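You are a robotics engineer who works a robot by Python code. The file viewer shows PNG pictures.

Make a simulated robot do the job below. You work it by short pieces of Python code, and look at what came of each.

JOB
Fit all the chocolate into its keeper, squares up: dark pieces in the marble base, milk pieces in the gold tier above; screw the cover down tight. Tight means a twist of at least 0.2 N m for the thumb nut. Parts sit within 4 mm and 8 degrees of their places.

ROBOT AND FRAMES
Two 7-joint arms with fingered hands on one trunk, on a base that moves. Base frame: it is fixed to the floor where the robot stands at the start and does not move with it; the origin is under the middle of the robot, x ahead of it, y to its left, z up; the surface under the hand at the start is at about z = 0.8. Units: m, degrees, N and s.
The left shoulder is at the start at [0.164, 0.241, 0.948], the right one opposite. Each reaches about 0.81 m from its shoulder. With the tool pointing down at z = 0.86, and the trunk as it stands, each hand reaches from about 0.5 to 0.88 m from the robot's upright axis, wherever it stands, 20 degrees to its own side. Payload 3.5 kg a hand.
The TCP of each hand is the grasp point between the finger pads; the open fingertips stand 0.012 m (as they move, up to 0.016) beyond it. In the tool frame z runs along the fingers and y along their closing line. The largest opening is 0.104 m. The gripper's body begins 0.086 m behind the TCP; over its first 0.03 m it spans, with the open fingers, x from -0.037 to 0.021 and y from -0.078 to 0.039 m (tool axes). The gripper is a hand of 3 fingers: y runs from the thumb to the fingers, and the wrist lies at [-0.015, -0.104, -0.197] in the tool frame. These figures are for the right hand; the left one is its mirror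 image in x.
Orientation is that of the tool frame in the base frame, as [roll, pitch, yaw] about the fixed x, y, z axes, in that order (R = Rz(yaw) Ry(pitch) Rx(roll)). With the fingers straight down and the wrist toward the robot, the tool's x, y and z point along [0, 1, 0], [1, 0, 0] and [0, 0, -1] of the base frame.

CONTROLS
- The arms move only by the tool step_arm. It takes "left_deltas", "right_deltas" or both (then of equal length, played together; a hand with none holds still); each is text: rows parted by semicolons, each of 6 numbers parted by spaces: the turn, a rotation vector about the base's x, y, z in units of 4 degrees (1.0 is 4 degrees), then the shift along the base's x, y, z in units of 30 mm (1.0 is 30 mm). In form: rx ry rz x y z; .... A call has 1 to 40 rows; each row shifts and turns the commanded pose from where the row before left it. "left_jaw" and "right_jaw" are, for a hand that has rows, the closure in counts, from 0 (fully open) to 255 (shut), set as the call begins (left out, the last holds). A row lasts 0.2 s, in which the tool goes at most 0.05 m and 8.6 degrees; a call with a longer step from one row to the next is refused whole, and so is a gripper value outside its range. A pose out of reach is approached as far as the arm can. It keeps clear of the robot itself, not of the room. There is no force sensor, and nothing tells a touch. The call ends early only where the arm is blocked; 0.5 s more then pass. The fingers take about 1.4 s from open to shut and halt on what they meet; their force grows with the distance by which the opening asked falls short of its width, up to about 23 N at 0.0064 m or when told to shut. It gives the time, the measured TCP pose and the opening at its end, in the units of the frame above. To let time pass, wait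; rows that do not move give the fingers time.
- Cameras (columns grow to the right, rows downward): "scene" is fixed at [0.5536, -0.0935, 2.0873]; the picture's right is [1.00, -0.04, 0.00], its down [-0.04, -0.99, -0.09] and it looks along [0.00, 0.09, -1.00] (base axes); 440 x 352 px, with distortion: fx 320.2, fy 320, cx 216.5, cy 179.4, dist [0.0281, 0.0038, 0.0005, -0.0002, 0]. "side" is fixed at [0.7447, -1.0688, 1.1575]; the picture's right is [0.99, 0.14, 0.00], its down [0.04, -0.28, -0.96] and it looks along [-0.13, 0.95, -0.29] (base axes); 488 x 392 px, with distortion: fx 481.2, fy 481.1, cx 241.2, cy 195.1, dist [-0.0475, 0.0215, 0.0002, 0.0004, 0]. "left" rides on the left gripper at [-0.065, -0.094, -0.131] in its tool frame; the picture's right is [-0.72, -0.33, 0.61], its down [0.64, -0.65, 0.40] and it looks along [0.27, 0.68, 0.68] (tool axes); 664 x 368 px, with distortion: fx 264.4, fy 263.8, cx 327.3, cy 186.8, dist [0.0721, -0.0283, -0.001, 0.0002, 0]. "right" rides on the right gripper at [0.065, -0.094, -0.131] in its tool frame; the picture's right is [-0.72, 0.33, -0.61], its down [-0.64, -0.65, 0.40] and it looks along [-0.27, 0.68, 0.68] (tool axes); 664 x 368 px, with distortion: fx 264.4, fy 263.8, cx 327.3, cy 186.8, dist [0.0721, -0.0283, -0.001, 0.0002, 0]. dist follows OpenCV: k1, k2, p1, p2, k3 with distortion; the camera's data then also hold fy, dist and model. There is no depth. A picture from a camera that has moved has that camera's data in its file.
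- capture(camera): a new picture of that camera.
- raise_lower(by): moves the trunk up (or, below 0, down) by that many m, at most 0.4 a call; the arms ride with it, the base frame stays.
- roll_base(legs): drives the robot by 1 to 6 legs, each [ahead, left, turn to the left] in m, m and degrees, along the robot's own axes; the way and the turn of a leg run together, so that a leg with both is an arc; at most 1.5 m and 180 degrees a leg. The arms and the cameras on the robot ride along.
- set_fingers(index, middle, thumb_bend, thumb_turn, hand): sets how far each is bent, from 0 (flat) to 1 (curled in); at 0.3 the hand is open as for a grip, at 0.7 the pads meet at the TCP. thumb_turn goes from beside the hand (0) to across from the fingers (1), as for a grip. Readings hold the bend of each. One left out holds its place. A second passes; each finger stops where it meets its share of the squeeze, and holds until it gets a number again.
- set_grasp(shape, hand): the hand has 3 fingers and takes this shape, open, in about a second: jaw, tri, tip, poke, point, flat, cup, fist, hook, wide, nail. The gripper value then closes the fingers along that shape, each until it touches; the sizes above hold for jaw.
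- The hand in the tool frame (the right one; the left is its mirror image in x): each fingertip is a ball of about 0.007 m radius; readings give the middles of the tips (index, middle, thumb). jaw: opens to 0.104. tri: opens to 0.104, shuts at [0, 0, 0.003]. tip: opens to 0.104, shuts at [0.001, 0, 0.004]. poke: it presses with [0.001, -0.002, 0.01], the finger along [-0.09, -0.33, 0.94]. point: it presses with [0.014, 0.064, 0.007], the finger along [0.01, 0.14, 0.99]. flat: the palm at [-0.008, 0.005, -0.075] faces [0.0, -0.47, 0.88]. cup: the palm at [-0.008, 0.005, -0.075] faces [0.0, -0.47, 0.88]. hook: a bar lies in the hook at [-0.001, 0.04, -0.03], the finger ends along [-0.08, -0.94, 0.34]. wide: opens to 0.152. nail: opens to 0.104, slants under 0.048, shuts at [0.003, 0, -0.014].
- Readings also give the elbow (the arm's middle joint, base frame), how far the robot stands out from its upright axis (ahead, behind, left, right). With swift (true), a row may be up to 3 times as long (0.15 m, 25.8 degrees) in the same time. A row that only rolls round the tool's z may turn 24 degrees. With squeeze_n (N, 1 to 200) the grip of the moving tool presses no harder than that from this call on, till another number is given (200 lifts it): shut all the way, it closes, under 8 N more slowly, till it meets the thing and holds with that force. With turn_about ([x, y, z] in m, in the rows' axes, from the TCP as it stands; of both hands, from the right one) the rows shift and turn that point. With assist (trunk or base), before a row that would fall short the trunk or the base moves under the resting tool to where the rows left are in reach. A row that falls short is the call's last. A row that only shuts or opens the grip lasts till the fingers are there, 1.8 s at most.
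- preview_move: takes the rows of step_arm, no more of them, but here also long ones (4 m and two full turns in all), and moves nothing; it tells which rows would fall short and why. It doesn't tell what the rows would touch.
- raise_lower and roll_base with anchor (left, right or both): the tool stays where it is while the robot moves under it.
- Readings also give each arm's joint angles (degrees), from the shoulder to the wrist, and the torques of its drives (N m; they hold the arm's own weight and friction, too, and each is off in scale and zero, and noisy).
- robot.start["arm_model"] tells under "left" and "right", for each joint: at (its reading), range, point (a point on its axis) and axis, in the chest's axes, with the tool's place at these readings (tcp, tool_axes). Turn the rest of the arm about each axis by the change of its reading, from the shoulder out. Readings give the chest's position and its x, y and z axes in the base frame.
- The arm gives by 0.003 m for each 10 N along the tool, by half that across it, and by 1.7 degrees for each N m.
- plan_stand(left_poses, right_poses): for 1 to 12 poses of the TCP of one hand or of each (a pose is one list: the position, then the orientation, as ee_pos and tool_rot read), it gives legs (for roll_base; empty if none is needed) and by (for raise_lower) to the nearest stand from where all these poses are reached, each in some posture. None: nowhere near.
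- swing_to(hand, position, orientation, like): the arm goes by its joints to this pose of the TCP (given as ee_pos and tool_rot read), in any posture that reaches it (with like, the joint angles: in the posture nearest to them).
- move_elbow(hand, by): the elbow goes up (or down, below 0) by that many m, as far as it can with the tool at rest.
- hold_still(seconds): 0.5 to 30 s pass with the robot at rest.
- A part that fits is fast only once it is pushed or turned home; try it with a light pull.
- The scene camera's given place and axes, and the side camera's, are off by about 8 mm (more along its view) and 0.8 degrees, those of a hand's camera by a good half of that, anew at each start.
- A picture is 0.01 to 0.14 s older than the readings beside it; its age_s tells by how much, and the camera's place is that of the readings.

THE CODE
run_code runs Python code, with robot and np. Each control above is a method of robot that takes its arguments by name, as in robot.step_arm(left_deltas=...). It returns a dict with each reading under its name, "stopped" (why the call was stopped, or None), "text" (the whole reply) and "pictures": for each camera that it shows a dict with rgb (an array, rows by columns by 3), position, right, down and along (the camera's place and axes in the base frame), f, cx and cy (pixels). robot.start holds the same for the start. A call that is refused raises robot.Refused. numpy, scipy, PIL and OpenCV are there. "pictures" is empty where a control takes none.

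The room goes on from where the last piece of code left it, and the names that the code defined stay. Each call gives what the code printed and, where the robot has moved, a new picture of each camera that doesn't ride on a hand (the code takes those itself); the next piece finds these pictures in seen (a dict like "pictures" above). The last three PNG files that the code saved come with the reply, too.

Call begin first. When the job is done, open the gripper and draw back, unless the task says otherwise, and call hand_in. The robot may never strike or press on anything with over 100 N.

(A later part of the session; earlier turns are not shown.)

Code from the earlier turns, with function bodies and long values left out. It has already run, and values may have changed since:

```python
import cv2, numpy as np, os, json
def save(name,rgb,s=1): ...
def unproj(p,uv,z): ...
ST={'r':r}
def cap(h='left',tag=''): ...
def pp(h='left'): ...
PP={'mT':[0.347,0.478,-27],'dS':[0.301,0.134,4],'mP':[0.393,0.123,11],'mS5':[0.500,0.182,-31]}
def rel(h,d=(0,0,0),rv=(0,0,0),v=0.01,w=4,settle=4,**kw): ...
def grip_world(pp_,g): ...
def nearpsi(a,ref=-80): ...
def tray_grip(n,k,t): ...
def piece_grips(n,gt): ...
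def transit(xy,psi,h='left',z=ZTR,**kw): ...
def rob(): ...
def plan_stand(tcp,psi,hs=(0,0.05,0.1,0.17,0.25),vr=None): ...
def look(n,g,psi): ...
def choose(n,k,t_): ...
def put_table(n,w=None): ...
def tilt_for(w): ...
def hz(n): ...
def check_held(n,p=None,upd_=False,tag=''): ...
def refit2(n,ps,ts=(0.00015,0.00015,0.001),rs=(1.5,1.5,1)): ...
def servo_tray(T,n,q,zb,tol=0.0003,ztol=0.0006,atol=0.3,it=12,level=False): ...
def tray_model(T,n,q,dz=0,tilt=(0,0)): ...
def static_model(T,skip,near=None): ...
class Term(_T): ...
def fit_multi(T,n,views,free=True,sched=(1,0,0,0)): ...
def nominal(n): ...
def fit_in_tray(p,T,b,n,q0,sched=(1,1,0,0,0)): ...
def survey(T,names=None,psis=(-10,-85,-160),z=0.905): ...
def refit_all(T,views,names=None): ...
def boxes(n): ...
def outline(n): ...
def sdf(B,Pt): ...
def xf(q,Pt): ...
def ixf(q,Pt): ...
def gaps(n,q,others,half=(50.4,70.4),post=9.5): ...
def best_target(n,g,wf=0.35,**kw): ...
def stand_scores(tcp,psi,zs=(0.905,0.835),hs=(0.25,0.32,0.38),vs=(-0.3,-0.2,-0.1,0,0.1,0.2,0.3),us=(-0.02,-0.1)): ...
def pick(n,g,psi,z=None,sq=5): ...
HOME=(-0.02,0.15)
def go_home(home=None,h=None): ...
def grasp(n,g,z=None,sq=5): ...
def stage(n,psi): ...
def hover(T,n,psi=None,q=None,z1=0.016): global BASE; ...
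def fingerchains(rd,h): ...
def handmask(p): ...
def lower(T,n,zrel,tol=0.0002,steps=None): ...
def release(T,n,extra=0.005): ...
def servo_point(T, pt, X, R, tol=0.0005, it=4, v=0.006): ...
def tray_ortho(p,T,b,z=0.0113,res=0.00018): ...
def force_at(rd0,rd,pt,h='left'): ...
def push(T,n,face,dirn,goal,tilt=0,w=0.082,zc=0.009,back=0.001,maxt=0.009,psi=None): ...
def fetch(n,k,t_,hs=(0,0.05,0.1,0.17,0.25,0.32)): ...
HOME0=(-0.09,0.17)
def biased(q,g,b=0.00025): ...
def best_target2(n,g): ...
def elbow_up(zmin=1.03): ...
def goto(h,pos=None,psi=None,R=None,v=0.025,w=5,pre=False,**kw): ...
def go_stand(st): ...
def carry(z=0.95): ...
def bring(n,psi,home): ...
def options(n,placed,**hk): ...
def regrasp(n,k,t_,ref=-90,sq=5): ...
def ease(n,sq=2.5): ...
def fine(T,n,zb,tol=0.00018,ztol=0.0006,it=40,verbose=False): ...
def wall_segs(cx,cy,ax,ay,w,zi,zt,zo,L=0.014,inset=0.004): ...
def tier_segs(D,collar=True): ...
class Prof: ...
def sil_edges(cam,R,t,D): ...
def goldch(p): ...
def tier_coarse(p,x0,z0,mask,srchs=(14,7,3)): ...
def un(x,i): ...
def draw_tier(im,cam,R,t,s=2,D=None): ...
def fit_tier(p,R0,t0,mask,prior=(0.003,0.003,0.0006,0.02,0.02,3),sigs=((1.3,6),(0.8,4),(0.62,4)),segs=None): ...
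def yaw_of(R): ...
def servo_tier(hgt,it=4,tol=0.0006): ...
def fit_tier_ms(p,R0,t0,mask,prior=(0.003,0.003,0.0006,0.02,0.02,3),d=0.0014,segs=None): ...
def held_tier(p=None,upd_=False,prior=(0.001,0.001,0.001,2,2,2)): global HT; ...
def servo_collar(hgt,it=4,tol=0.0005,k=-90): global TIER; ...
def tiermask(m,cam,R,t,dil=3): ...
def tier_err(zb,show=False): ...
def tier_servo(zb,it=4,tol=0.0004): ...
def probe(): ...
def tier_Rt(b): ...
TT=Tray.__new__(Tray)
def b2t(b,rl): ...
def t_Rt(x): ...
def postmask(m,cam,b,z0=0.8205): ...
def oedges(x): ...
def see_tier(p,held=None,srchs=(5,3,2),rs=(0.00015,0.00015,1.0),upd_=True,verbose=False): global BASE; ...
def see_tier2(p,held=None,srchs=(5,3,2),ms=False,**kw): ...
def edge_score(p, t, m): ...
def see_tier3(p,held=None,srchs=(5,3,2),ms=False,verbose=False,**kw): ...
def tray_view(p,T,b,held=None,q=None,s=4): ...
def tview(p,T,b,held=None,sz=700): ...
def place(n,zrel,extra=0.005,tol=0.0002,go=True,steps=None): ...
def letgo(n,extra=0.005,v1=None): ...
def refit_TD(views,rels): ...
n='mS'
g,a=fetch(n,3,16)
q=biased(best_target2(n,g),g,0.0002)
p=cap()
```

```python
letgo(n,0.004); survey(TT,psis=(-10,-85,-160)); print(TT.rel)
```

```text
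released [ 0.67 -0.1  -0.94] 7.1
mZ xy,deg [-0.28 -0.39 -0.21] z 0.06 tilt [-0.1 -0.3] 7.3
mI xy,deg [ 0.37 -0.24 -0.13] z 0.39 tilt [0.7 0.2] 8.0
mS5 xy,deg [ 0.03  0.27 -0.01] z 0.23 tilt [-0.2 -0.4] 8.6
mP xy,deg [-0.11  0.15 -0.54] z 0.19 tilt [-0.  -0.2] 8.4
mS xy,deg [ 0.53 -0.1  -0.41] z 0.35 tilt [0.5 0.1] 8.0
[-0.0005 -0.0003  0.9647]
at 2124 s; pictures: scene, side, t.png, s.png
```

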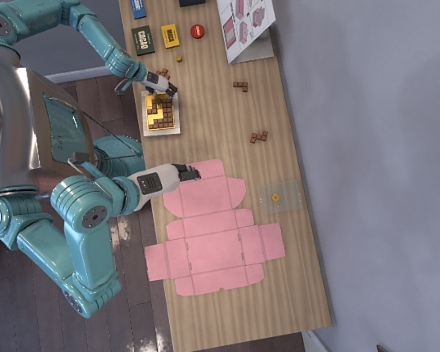

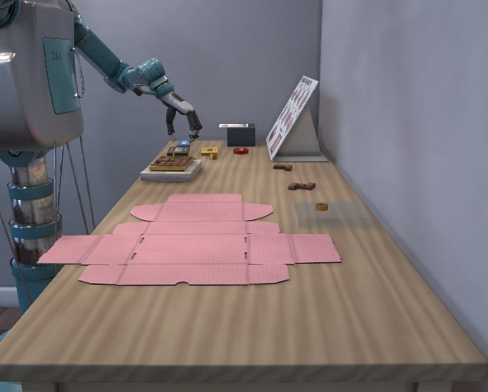

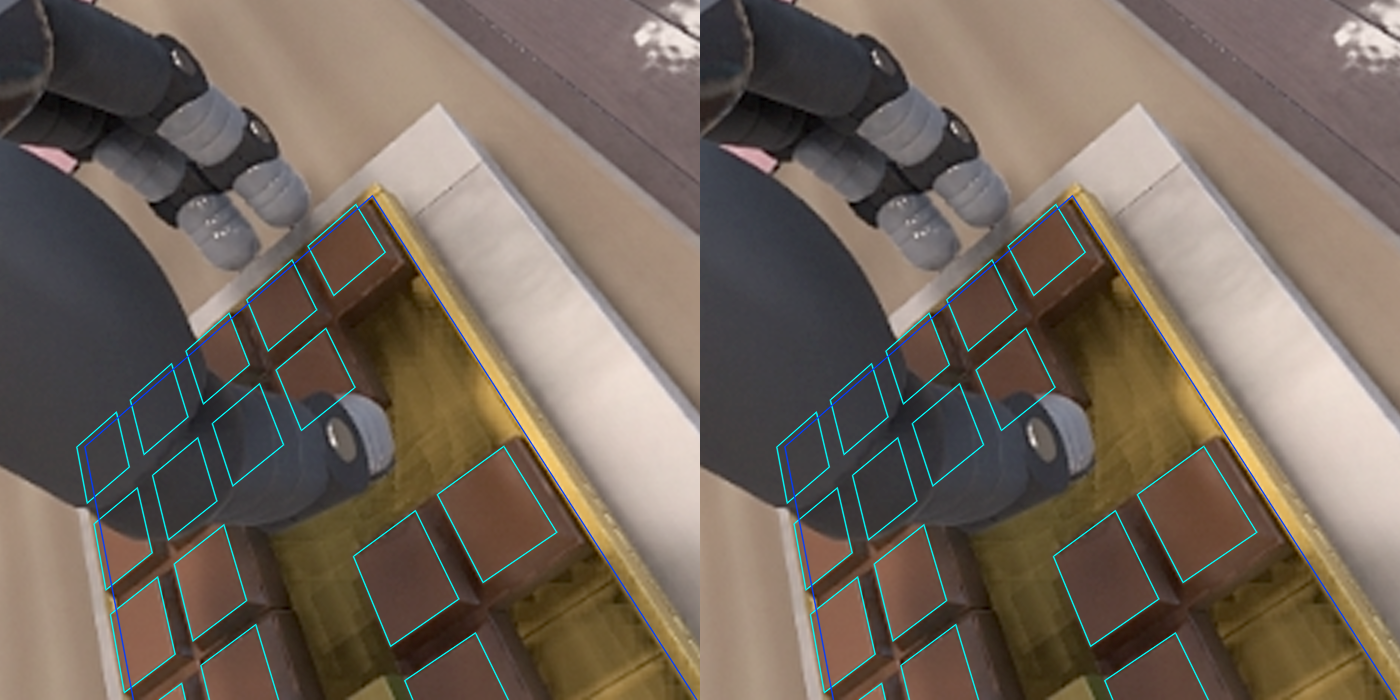

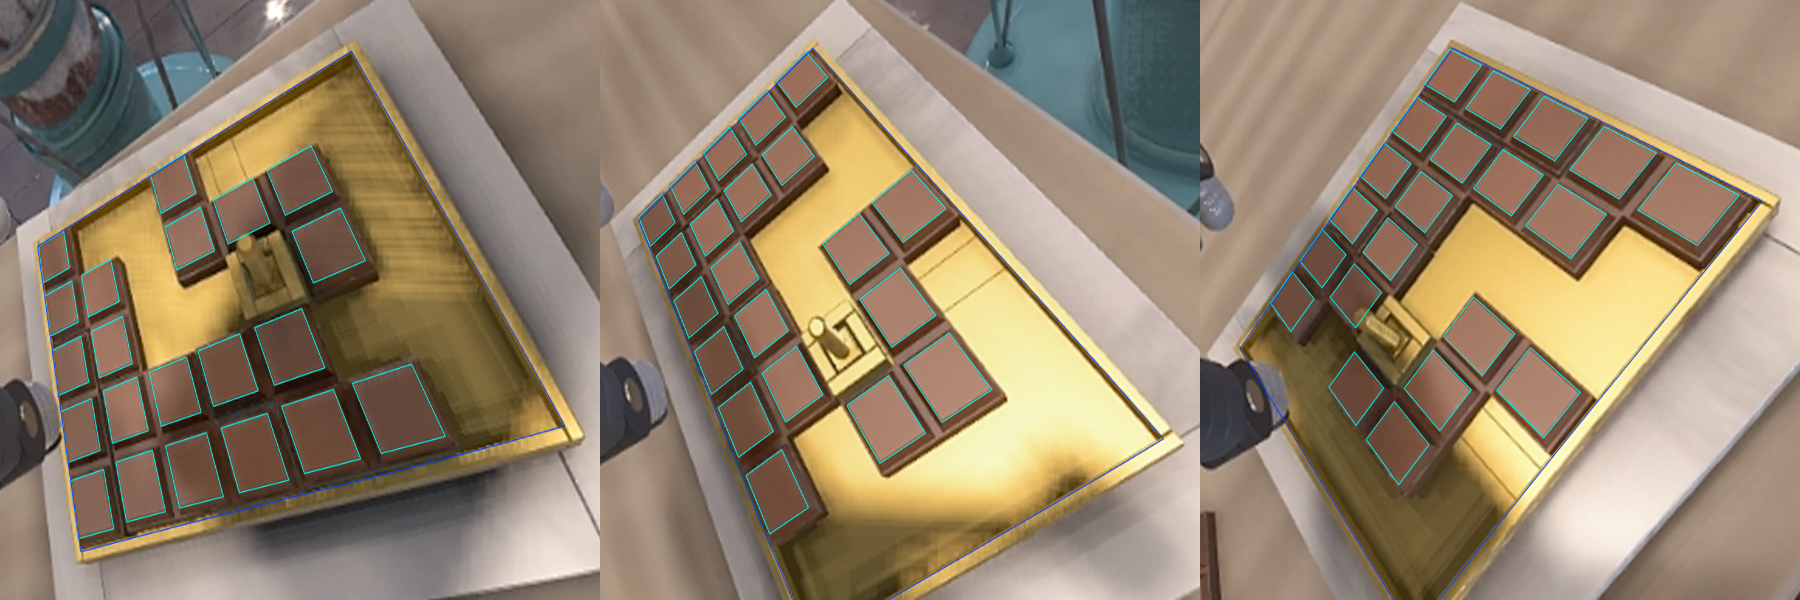

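```python
n='mZ5'; g,a=fetch(n,2,-36); print(g)
```

```text
mZ5 -18 (np.float64(24.899928080955995), 0.02, np.float64(-0.096), 0.17, array([ 85.,  23., -73.,  47.,  75., -49.,  -5.]), 22)
stand [ 0.0239 -0.0942] 9.1
trunk 0.17 left z 0.9304 elbow [0.2449, 0.3776, 0.9884]
elbow 0.9884 -> [0.2323, 0.4235, 1.1161]
slower (True, np.float64(12.346992452082041), np.float64(38.61206533015783), array([ 97.,  23., -83.,  47.,  85., -54.,  -3.]))
2139.4 [0.7256, 0.2023, 0.904] [-179.9, 0.3, 72.3] [96.0, 23.0, -81.2, 47.8, 83.7, -54.6, -2.9] 0.0739
look [  0.7085   0.2034 -18.3545   0.8013] 4.9 vs guess [ 0.5 -0.9] -0.4
elbow [0.3536, 0.2954, 1.1011]
{'k': 0, 't': np.float64(-36.0), 'w': np.float64(59.0), 'm': np.float64(4.299999999999997), 'off': np.float64(4.0), 'c': array([20.,  4.]), 'tgt': (2, array([2, 2])), 'kt': 2}
at 2139 s; pictures: scene, side, l.png
```

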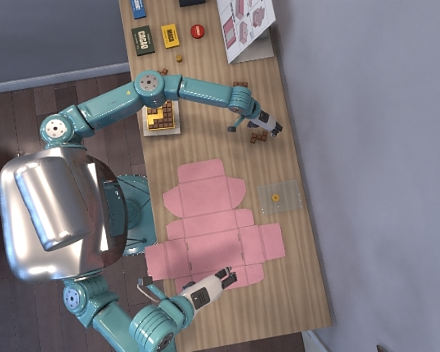

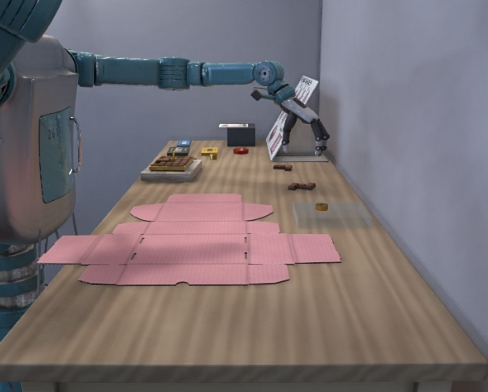

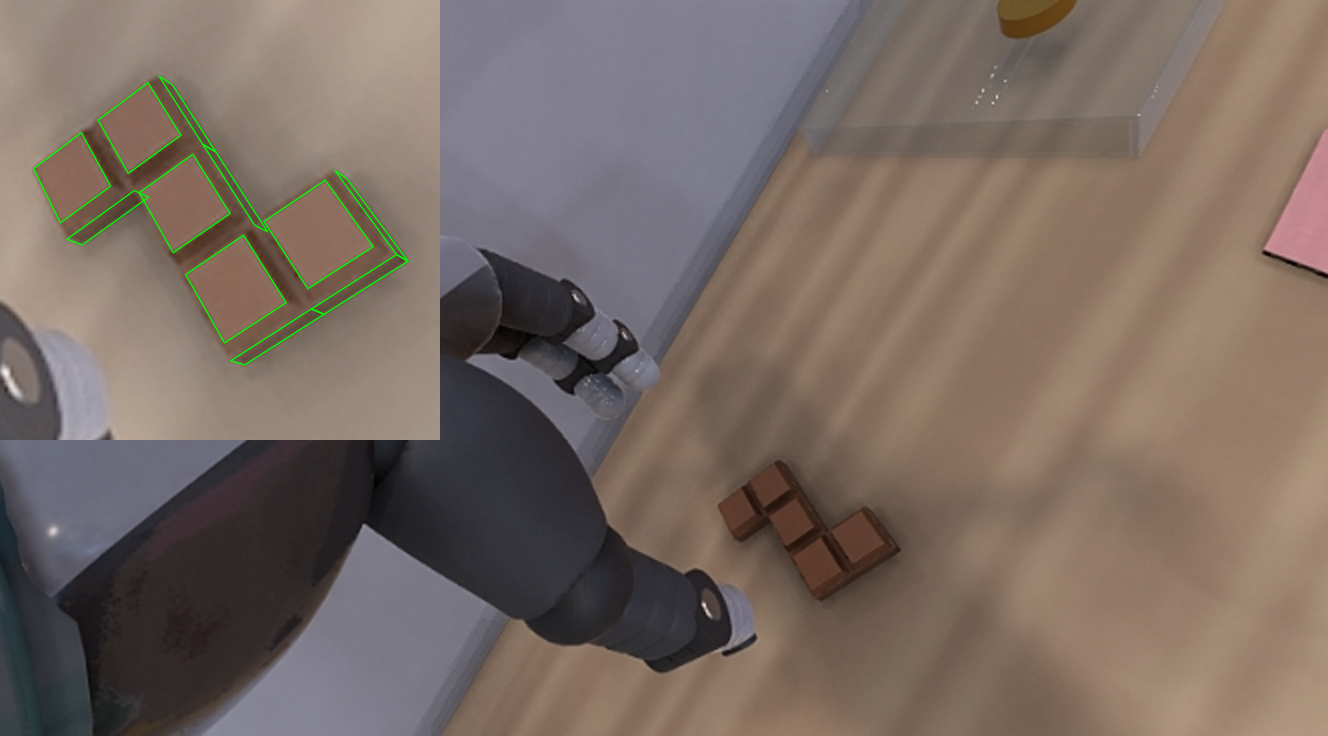

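```python
pick(n,g,a); bring(n,-88,HOME); pp()
q=biased(best_target2(n,g),g,0.0002); hover(TT,n,psi=-178,q=q); print(TT.rel,TT.score); p=cap(); refit2(n,ST['obs']+[p]); save('t.png',tview(p,TT,TT.see(p,n),n)); pp()
```

```text
seen 5.6 moved [-0.4  0.6]
servo 1 [-0.3  0.9  0.2] [ 0.1 -0.3 -0.5] 5.1
servo 1 [-0.2 -0.1 -0.1] [ 0.2 -0.3  0.2] 5.1
free height 12.01 TP z 0.812 dtorque [-3.13 -0.41 -1.06 -0.22 -0.02 -0.24 -0.04]
free height 13.61 TP z 0.812 dtorque [-3.42 -0.68 -1.26 -0.28  0.04 -0.26 -0.03]
free height 11.9 TP z 0.8116 dtorque [-4.23 -0.19 -1.68  0.1   0.11 -0.64 -0.02]
closed [-4.2  -1.5  10.85] 5.4
in hand lifted [ 0.27 -0.23  0.39] [-1.   0.9  0.9] 5.6 0.0556
refit [ 0.15 -0.04 -0.01] [ 0.3  0.5 -0.3] 6.0 centre [-3.65 -1.72 11.23] tilt [-0.5 -1.7]
slower (True, np.float64(12.380766239884736), np.float64(34.03252755199367), array([104.,  57., -88., 110.,  71., -63.,  38.]))
trunk 0.32 left z 1.0997 elbow [0.2232, 0.384, 1.2027]
stand [-0.0207  0.1537] 8.8
goto err left [ 0.0028 -0.0017 -0.0029] 0.2
in hand staged [-0.07  0.08  0.55] [-0.9 -1.2 -0.6] 8.8 0.0547
refit [ 0.18 -0.09  0.43] [-0.1 -0.6 -0.2] 9.5 centre [-3.53 -1.8  11.65] tilt [-0.7 -1.1]
2177.9 [0.4792, 0.2717, 0.8474] [-179.9, -0.2, 2.1] [62.7, 4.8, -62.7, 34.8, 90.5, -67.3, -82.3] 0.0551
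target offset [-0.12 -0.04  0.02] {'wall': 0.68, 'post': 1.03, 'mZ': 0.74, 'mS5': 0.84, 'mP': 0.95, 'mS': 0.85}
tray [ 0.3349  0.3101  3.0832 -0.0003]
tray servo z=40.0 1 [-0.58  0.56  0.27] -0.08 tilt [0.4 1.5]
in hand  [-0.25  0.14  0.08] [-0.1  0.2 -0.1] 12.4 0.0547
in hand  [-0.18  0.19  0.16] [-0.3  0.2 -0.1] 12.1 0.0547
tray servo z=16.0 2 [-0.2  -0.37  0.41] -0.03 tilt [ 0.3 -0. ]
in hand  [-0.17  0.12  0.08] [-0.1  0.5 -0.3] 10.7 0.0547
[-0.0002 -0.0003  1.0693] 3.109109168630961
refit [-0.25  0.06 -0.05] [ 0.   0.4 -0.2] 11.6 centre [-3.74 -1.74 11.6 ] tilt [-0.7 -1.6]
2187.9 [0.3124, 0.2869, 0.8631] [-179.6, 1.1, -86.4] [66.2, 11.0, -87.3, 68.1, 93.7, -100.4, -126.3] 0.0547
at 2188 s; pictures: scene, side, a.png, t.png
```

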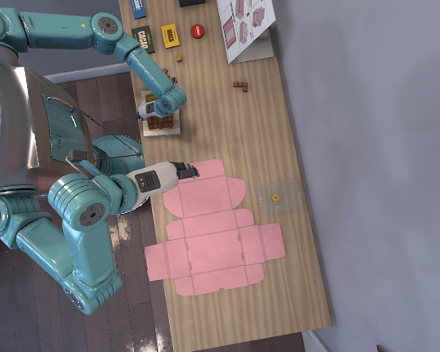

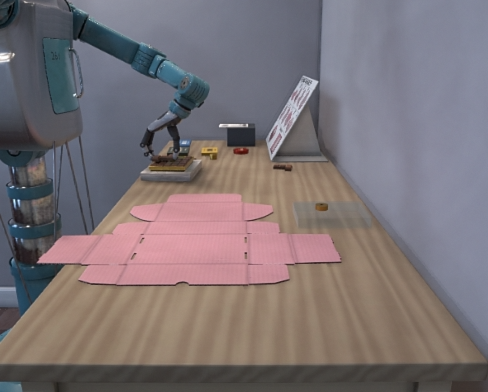

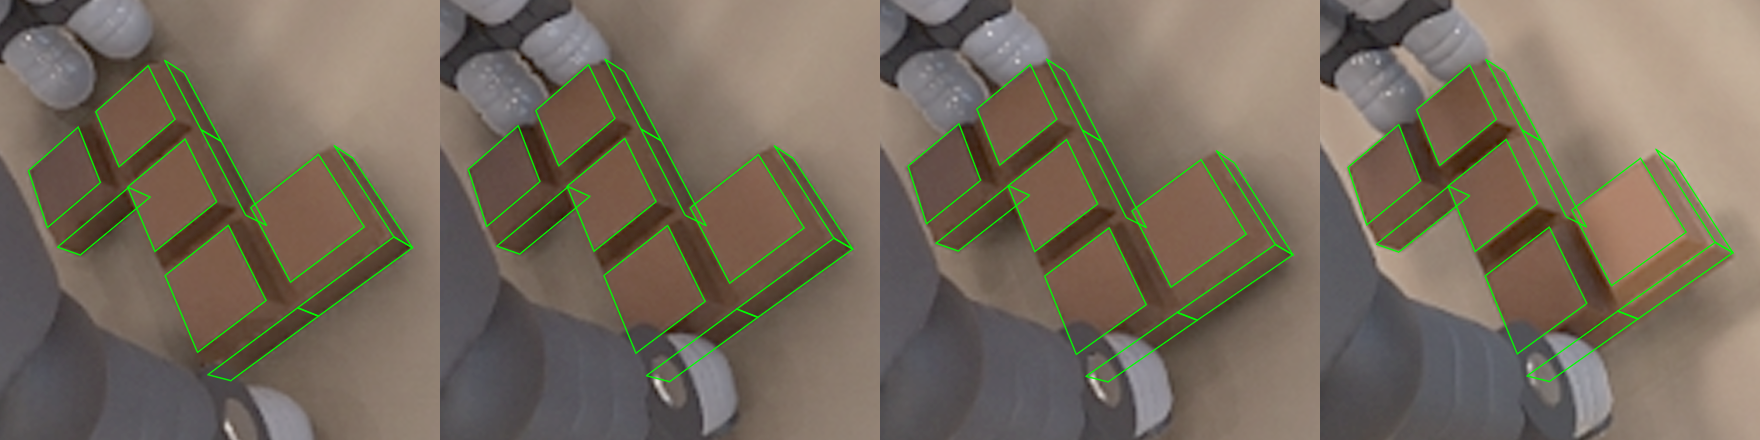

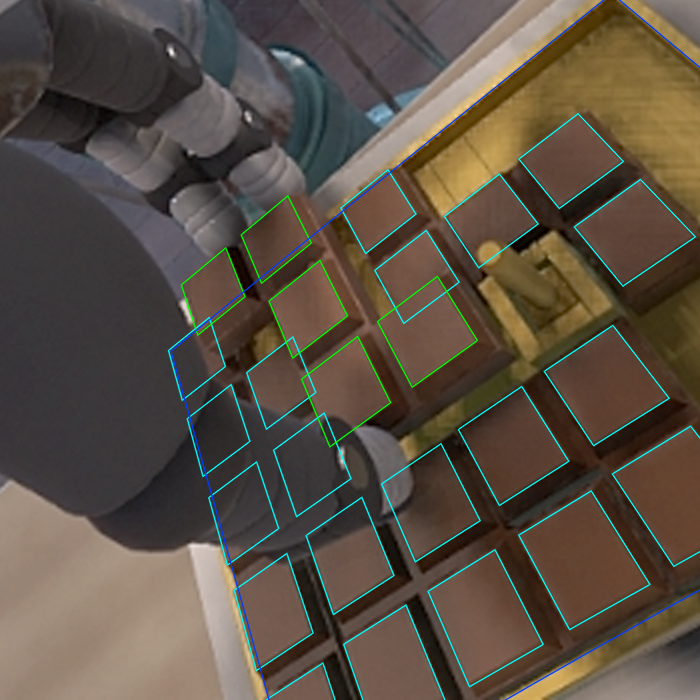

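```python
if place(n,0.0106,extra=0.005,steps=[0.0135]): survey(TT,psis=(-10,-85,-160)); print(TT.rel)
```

```text
tray servo z=13.5 3 [-0.1  -0.43  0.22] 0.27 tilt [0.4 0.4]
in hand  [-0.22  0.11  0.48] [ 0.7  0.2 -0.5] 11.6 0.0539
fine 28 [ 0.31  0.14 -0.14 -0.23]
in hand  [ 0.03 -0.15  0.02] [-0.1 -1.9  0.2] 11.3 0.0538
F [-0.3 -0.2 -1. ] [ 0.     -0.0003  1.0875] 3.28
released [-0.47  0.56 -0.02] 9.2
mZ xy,deg [-0.19 -0.36  0.05] z 0.02 tilt [-0.  -0.1] 7.2
mI xy,deg [ 0.34 -0.31 -0.1 ] z 0.19 tilt [0.6 0.3] 7.6
mS5 xy,deg [ 0.02  0.27 -0.01] z 0.20 tilt [-0.1 -0.3] 8.8
mP xy,deg [ 0.    0.19 -0.27] z 0.17 tilt [0.2 0.2] 8.4
mS xy,deg [ 0.53 -0.05 -0.34] z 0.27 tilt [0.8 0.1] 10.4
mZ5 xy,deg [-0.33  0.44  0.3 ] z 0.33 tilt [ 0.1 -0.3] 10.1
[-0.0001 -0.0003  0.9433]
at 2225 s; pictures: scene, side, t.png, s.png
```

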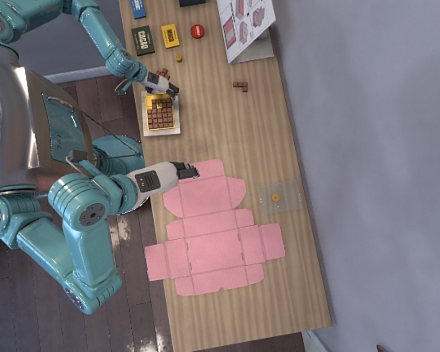

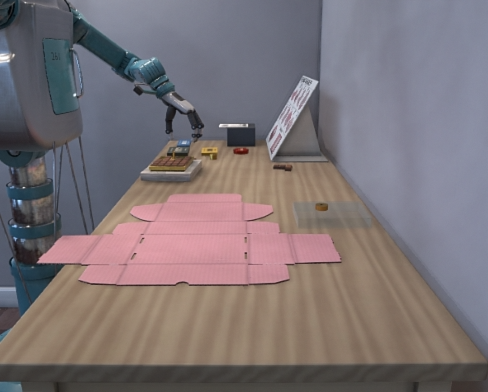

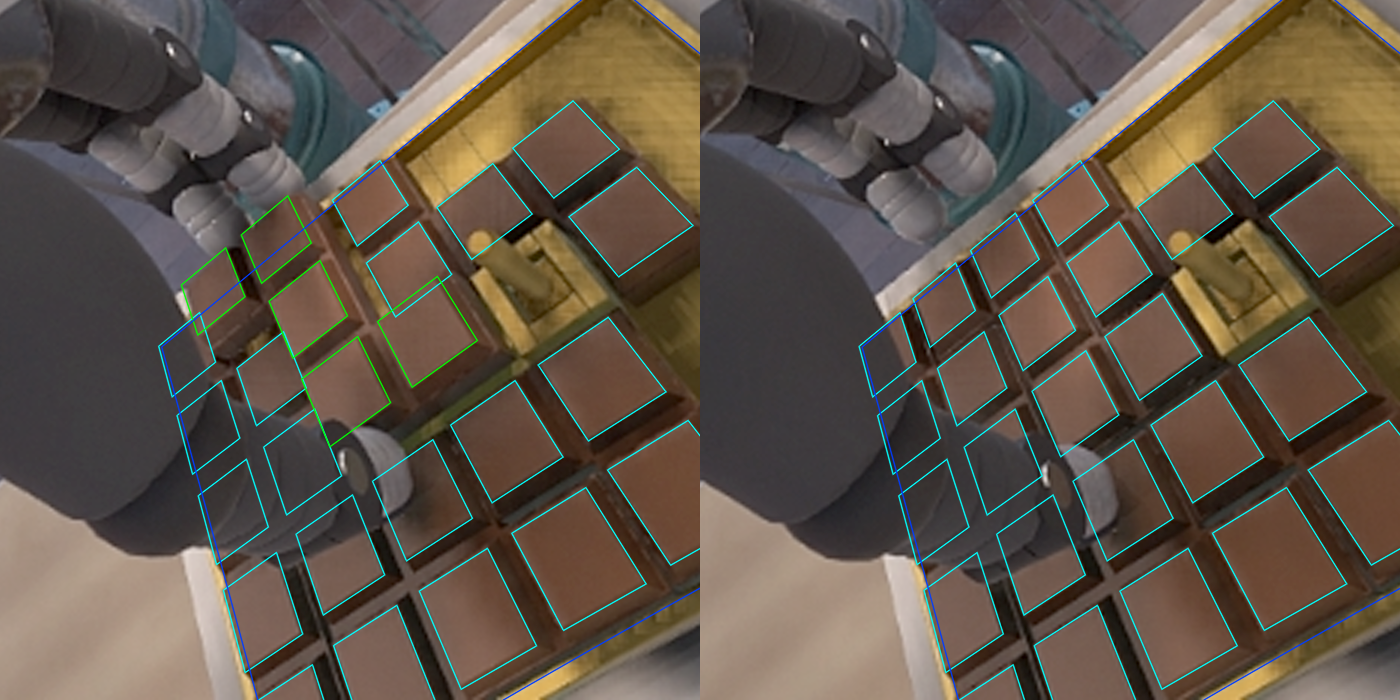

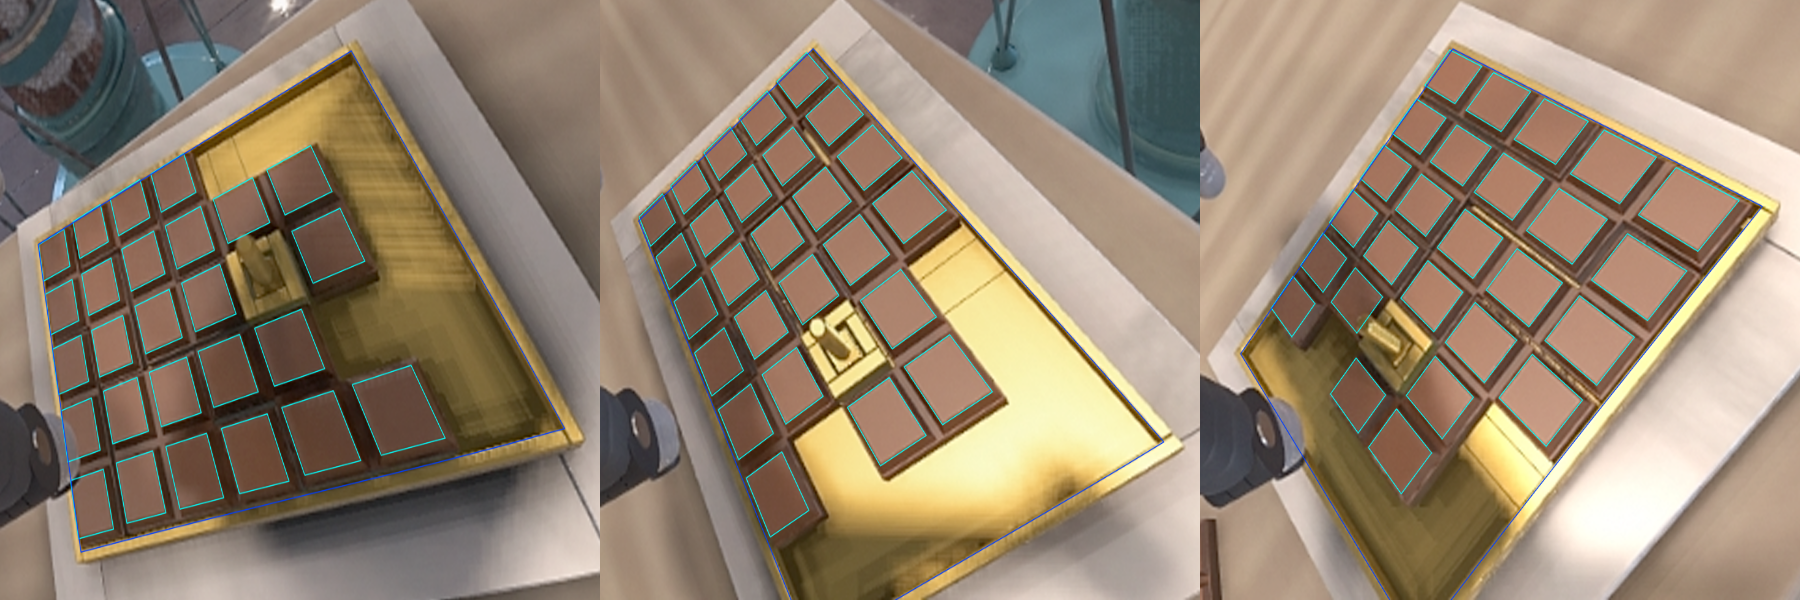

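```python
push(TT,'mS5',(-0.019,0.0498),(0,-1),0.2,tilt=-8,zc=0.009,back=0.0012,maxt=0.006)
survey(TT,psis=(-10,-85,-160)); print(TT.rel)
n='mT'; print(choose(n,2,-120))
```

```text
point 1 [ 1.4  0.5 -1.4]
point 2 [-0.7 -1.3 -0.3]
point 2 [-0.6 -0.9 -0.5]
1.5 [0.23 0.53 0.34] [-0.1 -0.5  0.1] [-0.0006, -0.0485, 0.0031]
2.0 [0.1  0.11 0.28] [-0.1 -0.2  0.2] [-0.0006, -0.0485, 0.0031]
2.5 [ 0.07 -0.55  0.33] [-0.2 -0.3 -0.1] [-0.0006, -0.0485, 0.0031]
mZ xy,deg [-0.17 -0.39  0.04] z -0.04 tilt [-0.1 -0.2] 7.0
mI xy,deg [ 0.34 -0.31 -0.2 ] z 0.15 tilt [0.5 0.3] 7.0
mS5 xy,deg [-0.06 -0.92  0.11] z 0.04 tilt [-0.2 -0.3] 8.7
mP xy,deg [ 0.07  0.2  -0.2 ] z 0.07 tilt [ 0.3 -0.2] 7.8
mS xy,deg [ 0.55 -0.06 -0.35] z 0.24 tilt [ 0.6 -0.1] 8.6
mZ5 xy,deg [-0.38  0.    0.13] z 0.17 tilt [ 0.1 -0.2] 9.4
[-0.0005 -0.0002  1.0068]
mT ({'k': 0, 't': np.float64(-120.0), 'w': np.float64(59.0), 'm': np.float64(0.29999999999999716), 'off': np.float64(-5.0), 'c': array([0., 0.]), 'tgt': (2, array([3, 6])), 'kt': 2}, np.float64(-27.770385532005804), (np.float64(25.882452058258327), -0.04, np.float64(0.373), 0.25, array([ 65.,  34., -91., 111.,  29., -57.,  54.]), 24))
({'k': 0, 't': np.float64(-120.0), 'w': np.float64(59.0), 'm': np.float64(0.29999999999999716), 'off': np.float64(-5.0), 'c': array([0., 0.]), 'tgt': (2, array([3, 6])), 'kt': 2}, np.float64(-27.770385532005804), (np.float64(25.882452058258327), -0.04, np.float64(0.373), 0.25, array([ 65.,  34., -91., 111.,  29., -57.,  54.]), 24))
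at 2253 s; pictures: scene, side, s.png
```

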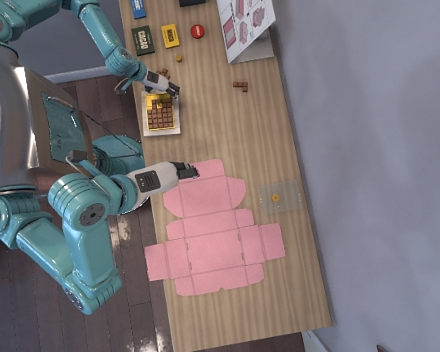

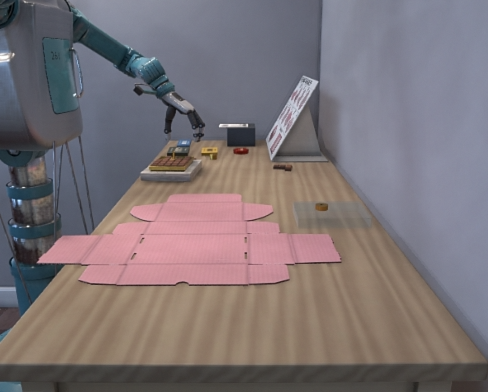

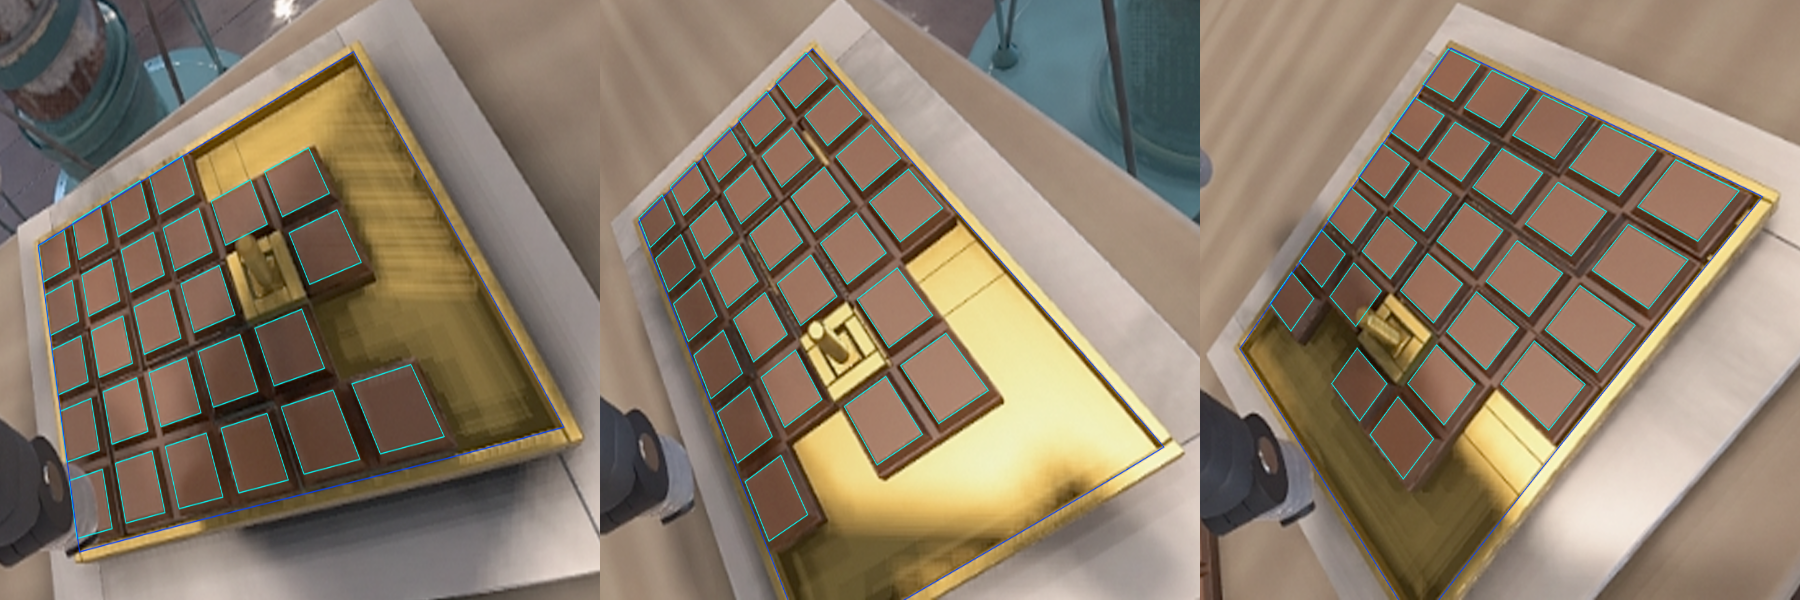

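```python
g=piece_grips(n,tray_grip(n,2,-120))[0]; c,a=grip_world(PP[n],g); a=nearpsi(a,-60); print(c,a)
print(plan_stand(c,a,hs=(0.25,0.32),vr=[0.1,0.15,0.2]))
print(stand_scores(c,a,zs=(0.905,0.812),vs=(0.1,0.15,0.2),us=(-0.02,-0.09))[:6])
sc=seen['scene']; print([unproj(sc,np.array(uv,float),0.0).round(2) for uv in ((20,82),(60,79),(110,74))]); print(ST['r']['left_elbow'],rob())
```

```text
[0.3448 0.4723 0.    ] -27.770385532005804
[(np.float64(24.254303754248788), -0.04, 0.2, 0.25, array([ 61.,  63., -85., 114.,  43., -38.,  32.]), 20)]
[(30, -0.09, 0.2, 0.25, array([ 50.,  54., -65., 103.,  53., -45.,  14.])), (26, -0.09, 0.15, 0.25, array([ 49.,  60., -64., 101.,  62., -41.,   4.])), (22, -0.09, 0.1, 0.25, array([ 48.,  65., -62.,  96.,  74., -37.,  -9.])), (21, -0.02, 0.2, 0.32, array([ 34.,  54., -66., 102.,  41., -36.,  18.])), (21, -0.09, 0.2, 0.32, array([ 44.,  45., -68.,  85.,  55., -36.,   4.])), (18, -0.02, 0.15, 0.25, array([ 41.,  70., -64., 116.,  51., -37.,  16.]))]
[array([[-0.72,  0.8 ,  0.  ]]), array([[-0.45,  0.82,  0.  ]]), array([[-0.12,  0.84,  0.  ]])]
[0.1034, 0.6224, 1.1268] [-0.0409  0.15    8.8   ]
at 2253 s; pictures: none, as the robot has not moved
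```

```python
go_stand((0,-0.09,0.16,0.25)); look(n,g,a); print(ST['r']['left_elbow'])
```

```text
stand [-0.0917  0.1601] 8.7
trunk 0.25 left z 0.9312 elbow [0.0695, 0.6168, 1.068]
2262.3 [0.3467, 0.4713, 0.9037] [-179.9, 0.1, 62.6] [47.5, 57.0, -45.9, 108.7, 63.8, -60.2, 4.3] 0.0761
look [  0.3445   0.4728 -27.5524   0.8012] 4.7 vs guess [-0.3  0.5] 0.2
[0.0089, 0.6534, 1.0798]
at 2262 s; pictures: scene, side, l.png
```

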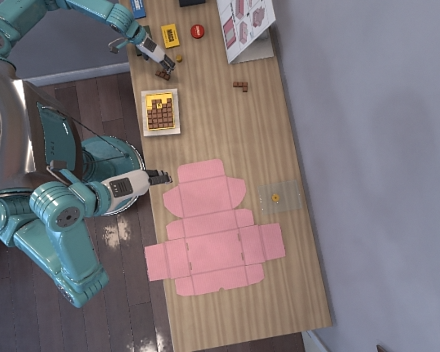

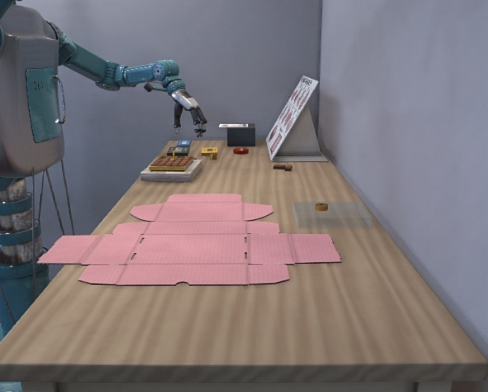

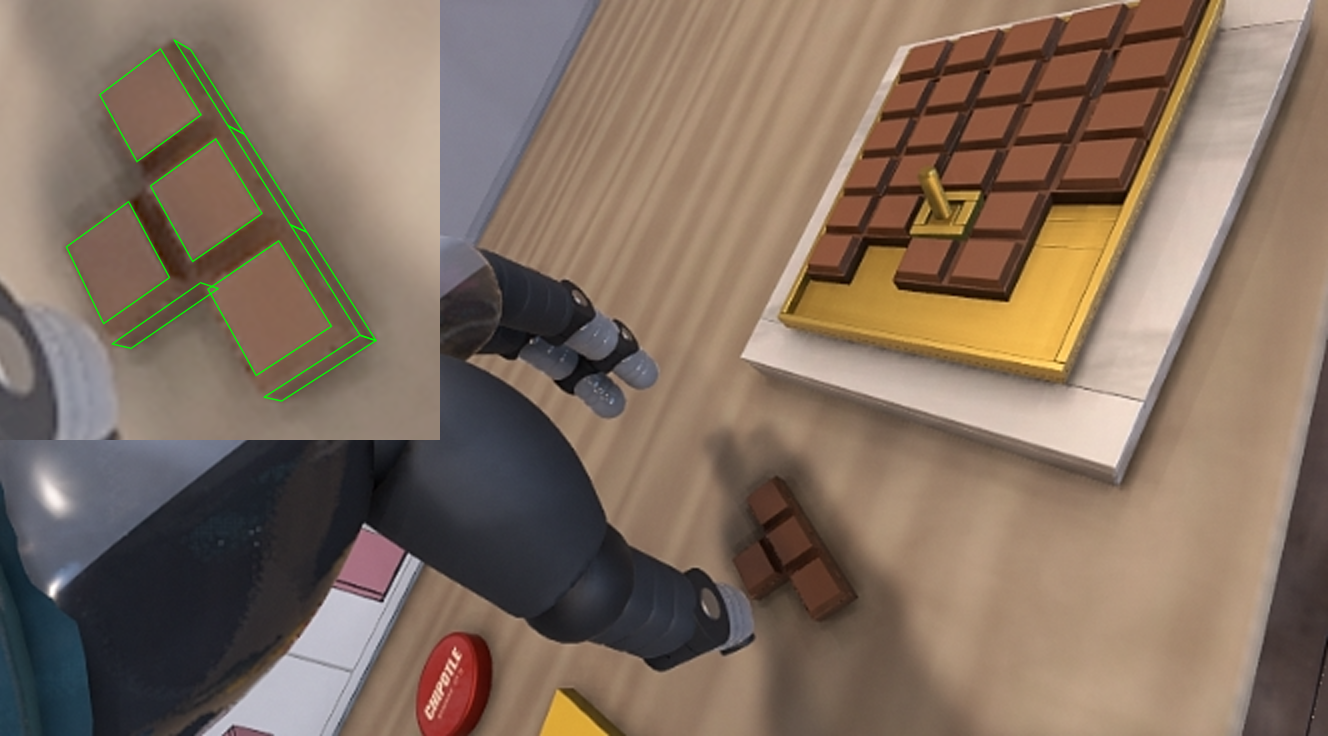

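```python
pick(n,g,a); go_home(HOME,0.25); stage(n,-125); pp(); put_table(n); rel('left',(0,0,0.05),v=0.01,settle=1)
g,a=fetch(n,0,120); pick(n,g,a); bring(n,2,HOME0); pp()
```

```text
seen 4.5 moved [-1.  0.]
servo 1 [ 1.2  0.1 -1.8] [-0.1 -0.1  0.1] 4.3
servo 2 [-0.1 -0.3  0.4] [-0.  -0.1  0.1] 4.5
free height 10.81 TP z 0.812 dtorque [-1.93 -0.35 -1.3  -0.48 -0.15 -0.3  -0.04]
closed [ 4.17 -0.97 11.02] 4.2
in hand lifted [ 0.24 -0.16  0.43] [-0.8 -0.9  0.9] 3.8 0.0555
refit [-0.03  0.12 -0.14] [ 0.   0.2 -0.2] 4.6 centre [ 4.31 -0.96 11.32] tilt [-0.6  0.8]
stand [-0.0193  0.1501] 8.7
slower (False, np.float64(8.058168581109403), np.float64(0.6626272755349163), array([  79.,  -12.,  -60.,    3.,   87.,  -93., -123.]))
Traceback (most recent call last):
  File "code150", line 1, in <module>
    pick(n,g,a); go_home(HOME,0.25); stage(n,-125); pp(); put_table(n); rel('left',(0,0,0.05),v=0.01,settle=1)
                                     ~~~~~^^^^^^^^
  File "code54", line 18, in stage
    transit(STG,psi); goto('left',(STG[0],STG[1],0.835),psi,v=0.015); check_held(n,tag='staged')
                      ~~~~^^^^^^^^^^^^^^^^^^^^^^^^^^^^^^^^^^^^^^^^^^
  File "code70", line 9, in goto
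    print('slower',e); return _goto(h,pos,psi,R,v*0.6,w*0.6,pre,**kw)
                              ~~~~~^^^^^^^^^^^^^^^^^^^^^^^^^^^^^^^^^^
  File "code18", line 20, in goto
    if (not ok or worst>12) and not force: raise Unsafe(str((ok,worst,marg,q.round())))
                                           ^^^^^^^^^^^^^^^^^^^^^^^^^^^^^^^^^^^^^^^^^^^^
Unsafe: (False, np.float64(9.199679048030857), np.float64(0.6633448528341646), array([  79.,  -12.,  -60.,    3.,   87.,  -93., -123.]))
at 2290 s; pictures: scene, side
```

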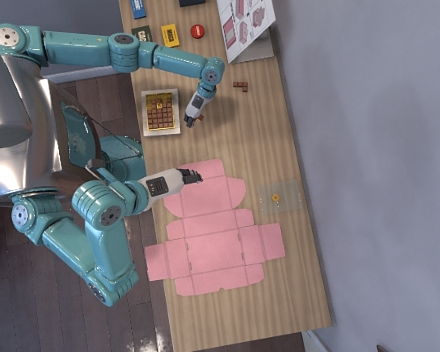

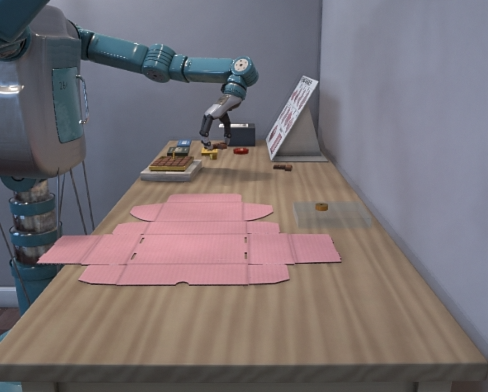

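```python
for xy in ((0.45,0.25),(0.44,0.20),(0.40,0.16),(0.37,0.15),(0.45,0.40),(0.36,0.48)):
    for ps in (-115,-125):
        print(xy,ps,goto('left',(xy[0],xy[1],0.812),ps,pre=True)[:4])
```

```text
(0.45, 0.25) -115 (True, np.float64(5.5), np.float64(18.2), array([ 65.,   4., -59.,  45.,  86., -86., -94.]))
(0.45, 0.25) -125 (True, np.float64(2.5), np.float64(17.2), array([  69.,   -2.,  -61.,   32.,   87.,  -91., -107.]))
(0.44, 0.2) -115 (True, np.float64(6.5), np.float64(18.7), array([ 64.,  -0., -61.,  46.,  85., -83., -89.]))
(0.44, 0.2) -125 (True, np.float64(3.5), np.float64(17.0), array([  68.,   -6.,  -62.,   33.,   86.,  -88., -102.]))
(0.4, 0.16) -115 (True, np.float64(9.5), np.float64(18.1), array([ 59.,   2., -63.,  61.,  82., -80., -77.]))
(0.4, 0.16) -125 (True, np.float64(7.7), np.float64(17.4), array([ 62.,  -2., -64.,  52.,  84., -86., -89.]))
(0.37, 0.15) -115 (True, np.float64(11.6), np.float64(17.9), array([ 56.,   4., -64.,  71.,  79., -79., -71.]))
(0.37, 0.15) -125 (True, np.float64(10.0), np.float64(17.3), array([ 59.,   1., -65.,  64.,  82., -85., -81.]))
(0.45, 0.4) -115 (True, np.float64(5.5), np.float64(16.3), array([  66.,   18.,  -56.,   41.,   89.,  -93., -109.]))
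(0.45, 0.4) -125 (True, np.float64(3.9), np.float64(15.6), array([  70.,   12.,  -59.,   30.,   88.,  -98., -121.]))
(0.36, 0.48) -115 (True, np.float64(11.5), np.float64(15.7), array([  53.,   41.,  -51.,   72.,   94.,  -94., -103.]))
(0.36, 0.48) -125 (True, np.float64(10.5), np.float64(14.9), array([  56.,   39.,  -54.,   68.,   93.,  -99., -112.]))
at 2290 s; pictures: scene, side
```

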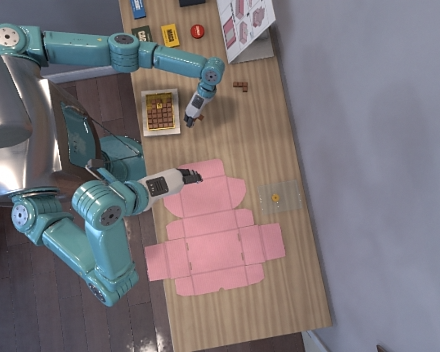

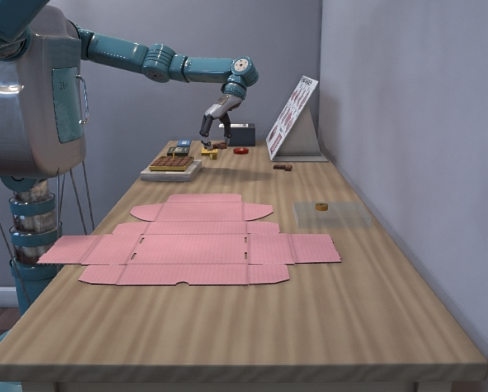

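```python
transit((0.44,0.168),-118); goto('left',(0.44,0.168,0.835),-118,v=0.015); check_held(n); put_table(n); rel('left',(0,0,0.05),v=0.01,settle=1)
g,a=fetch(n,0,120); pick(n,g,a); bring(n,2,HOME0); pp()
```

```text
in hand  [0.   0.03 0.27] [ 0.7 -0.1 -0.4] 4.1 0.0542
put mT [0.4428 0.1673 0.801 ] -118.4 4.8
mT 62 (np.float64(27.830739125931782), -0.04, np.float64(-0.19), 0.32, array([ 57.,  38., -87.,  85.,  26., -81., 115.]), 22)
stand [-0.0429 -0.1783] 8.4
trunk 0.32 left z 1.0195 elbow [0.1666, 0.2798, 1.1586]
2313.1 [0.4383, 0.1684, 0.9045] [179.9, 0.2, 151.5] [43.5, 35.5, -52.2, 99.6, 14.0, -102.4, 93.8] 0.075
look [   0.4377    0.1695 -118.3718    0.8003] 5.8 vs guess [-0.7 -0.2] 0.0
elbow [0.1454, 0.2399, 1.083]
seen 5.3 moved [0.2 0.6]
servo 1 [-1.   0.6  0.1] [ 0.1  0.2 -0.3] 6.3
servo 1 [-0.  -0.3 -0.1] [-0.   0.1  0.3] 5.6
free height 10.41 TP z 0.8121 dtorque [-1.79 -0.37 -0.81 -0.31  0.5   0.16 -0.07]
closed [-4.95 -0.09 10.86] 5.7
in hand lifted [ 0.18 -0.07  0.12] [-0.5 -0.5  1. ] 5.9 0.0546
refit [-0.06 -0.15 -0.04] [ 0.1  0.1 -0.2] 6.7 centre [-4.87 -0.28 10.94] tilt [ 0.2 -0.3]
stand [-0.0877  0.1607] 8.1
in hand staged [ 0.17 -0.08  0.31] [-0.5  1.3  0.3] 5.1 0.0544
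refit [ 0.17 -0.16  0.45] [-0.3  1.2 -0.2] 6.2 centre [-4.6  -0.42 11.39] tilt [0.4 0.9]
2343.2 [0.4787, 0.2699, 0.8473] [-179.9, 0.3, 92.3] [55.3, 4.8, -64.4, 57.0, 19.6, -56.8, 48.8] 0.0548
at 2343 s; pictures: scene, side, l.png, a.png
```

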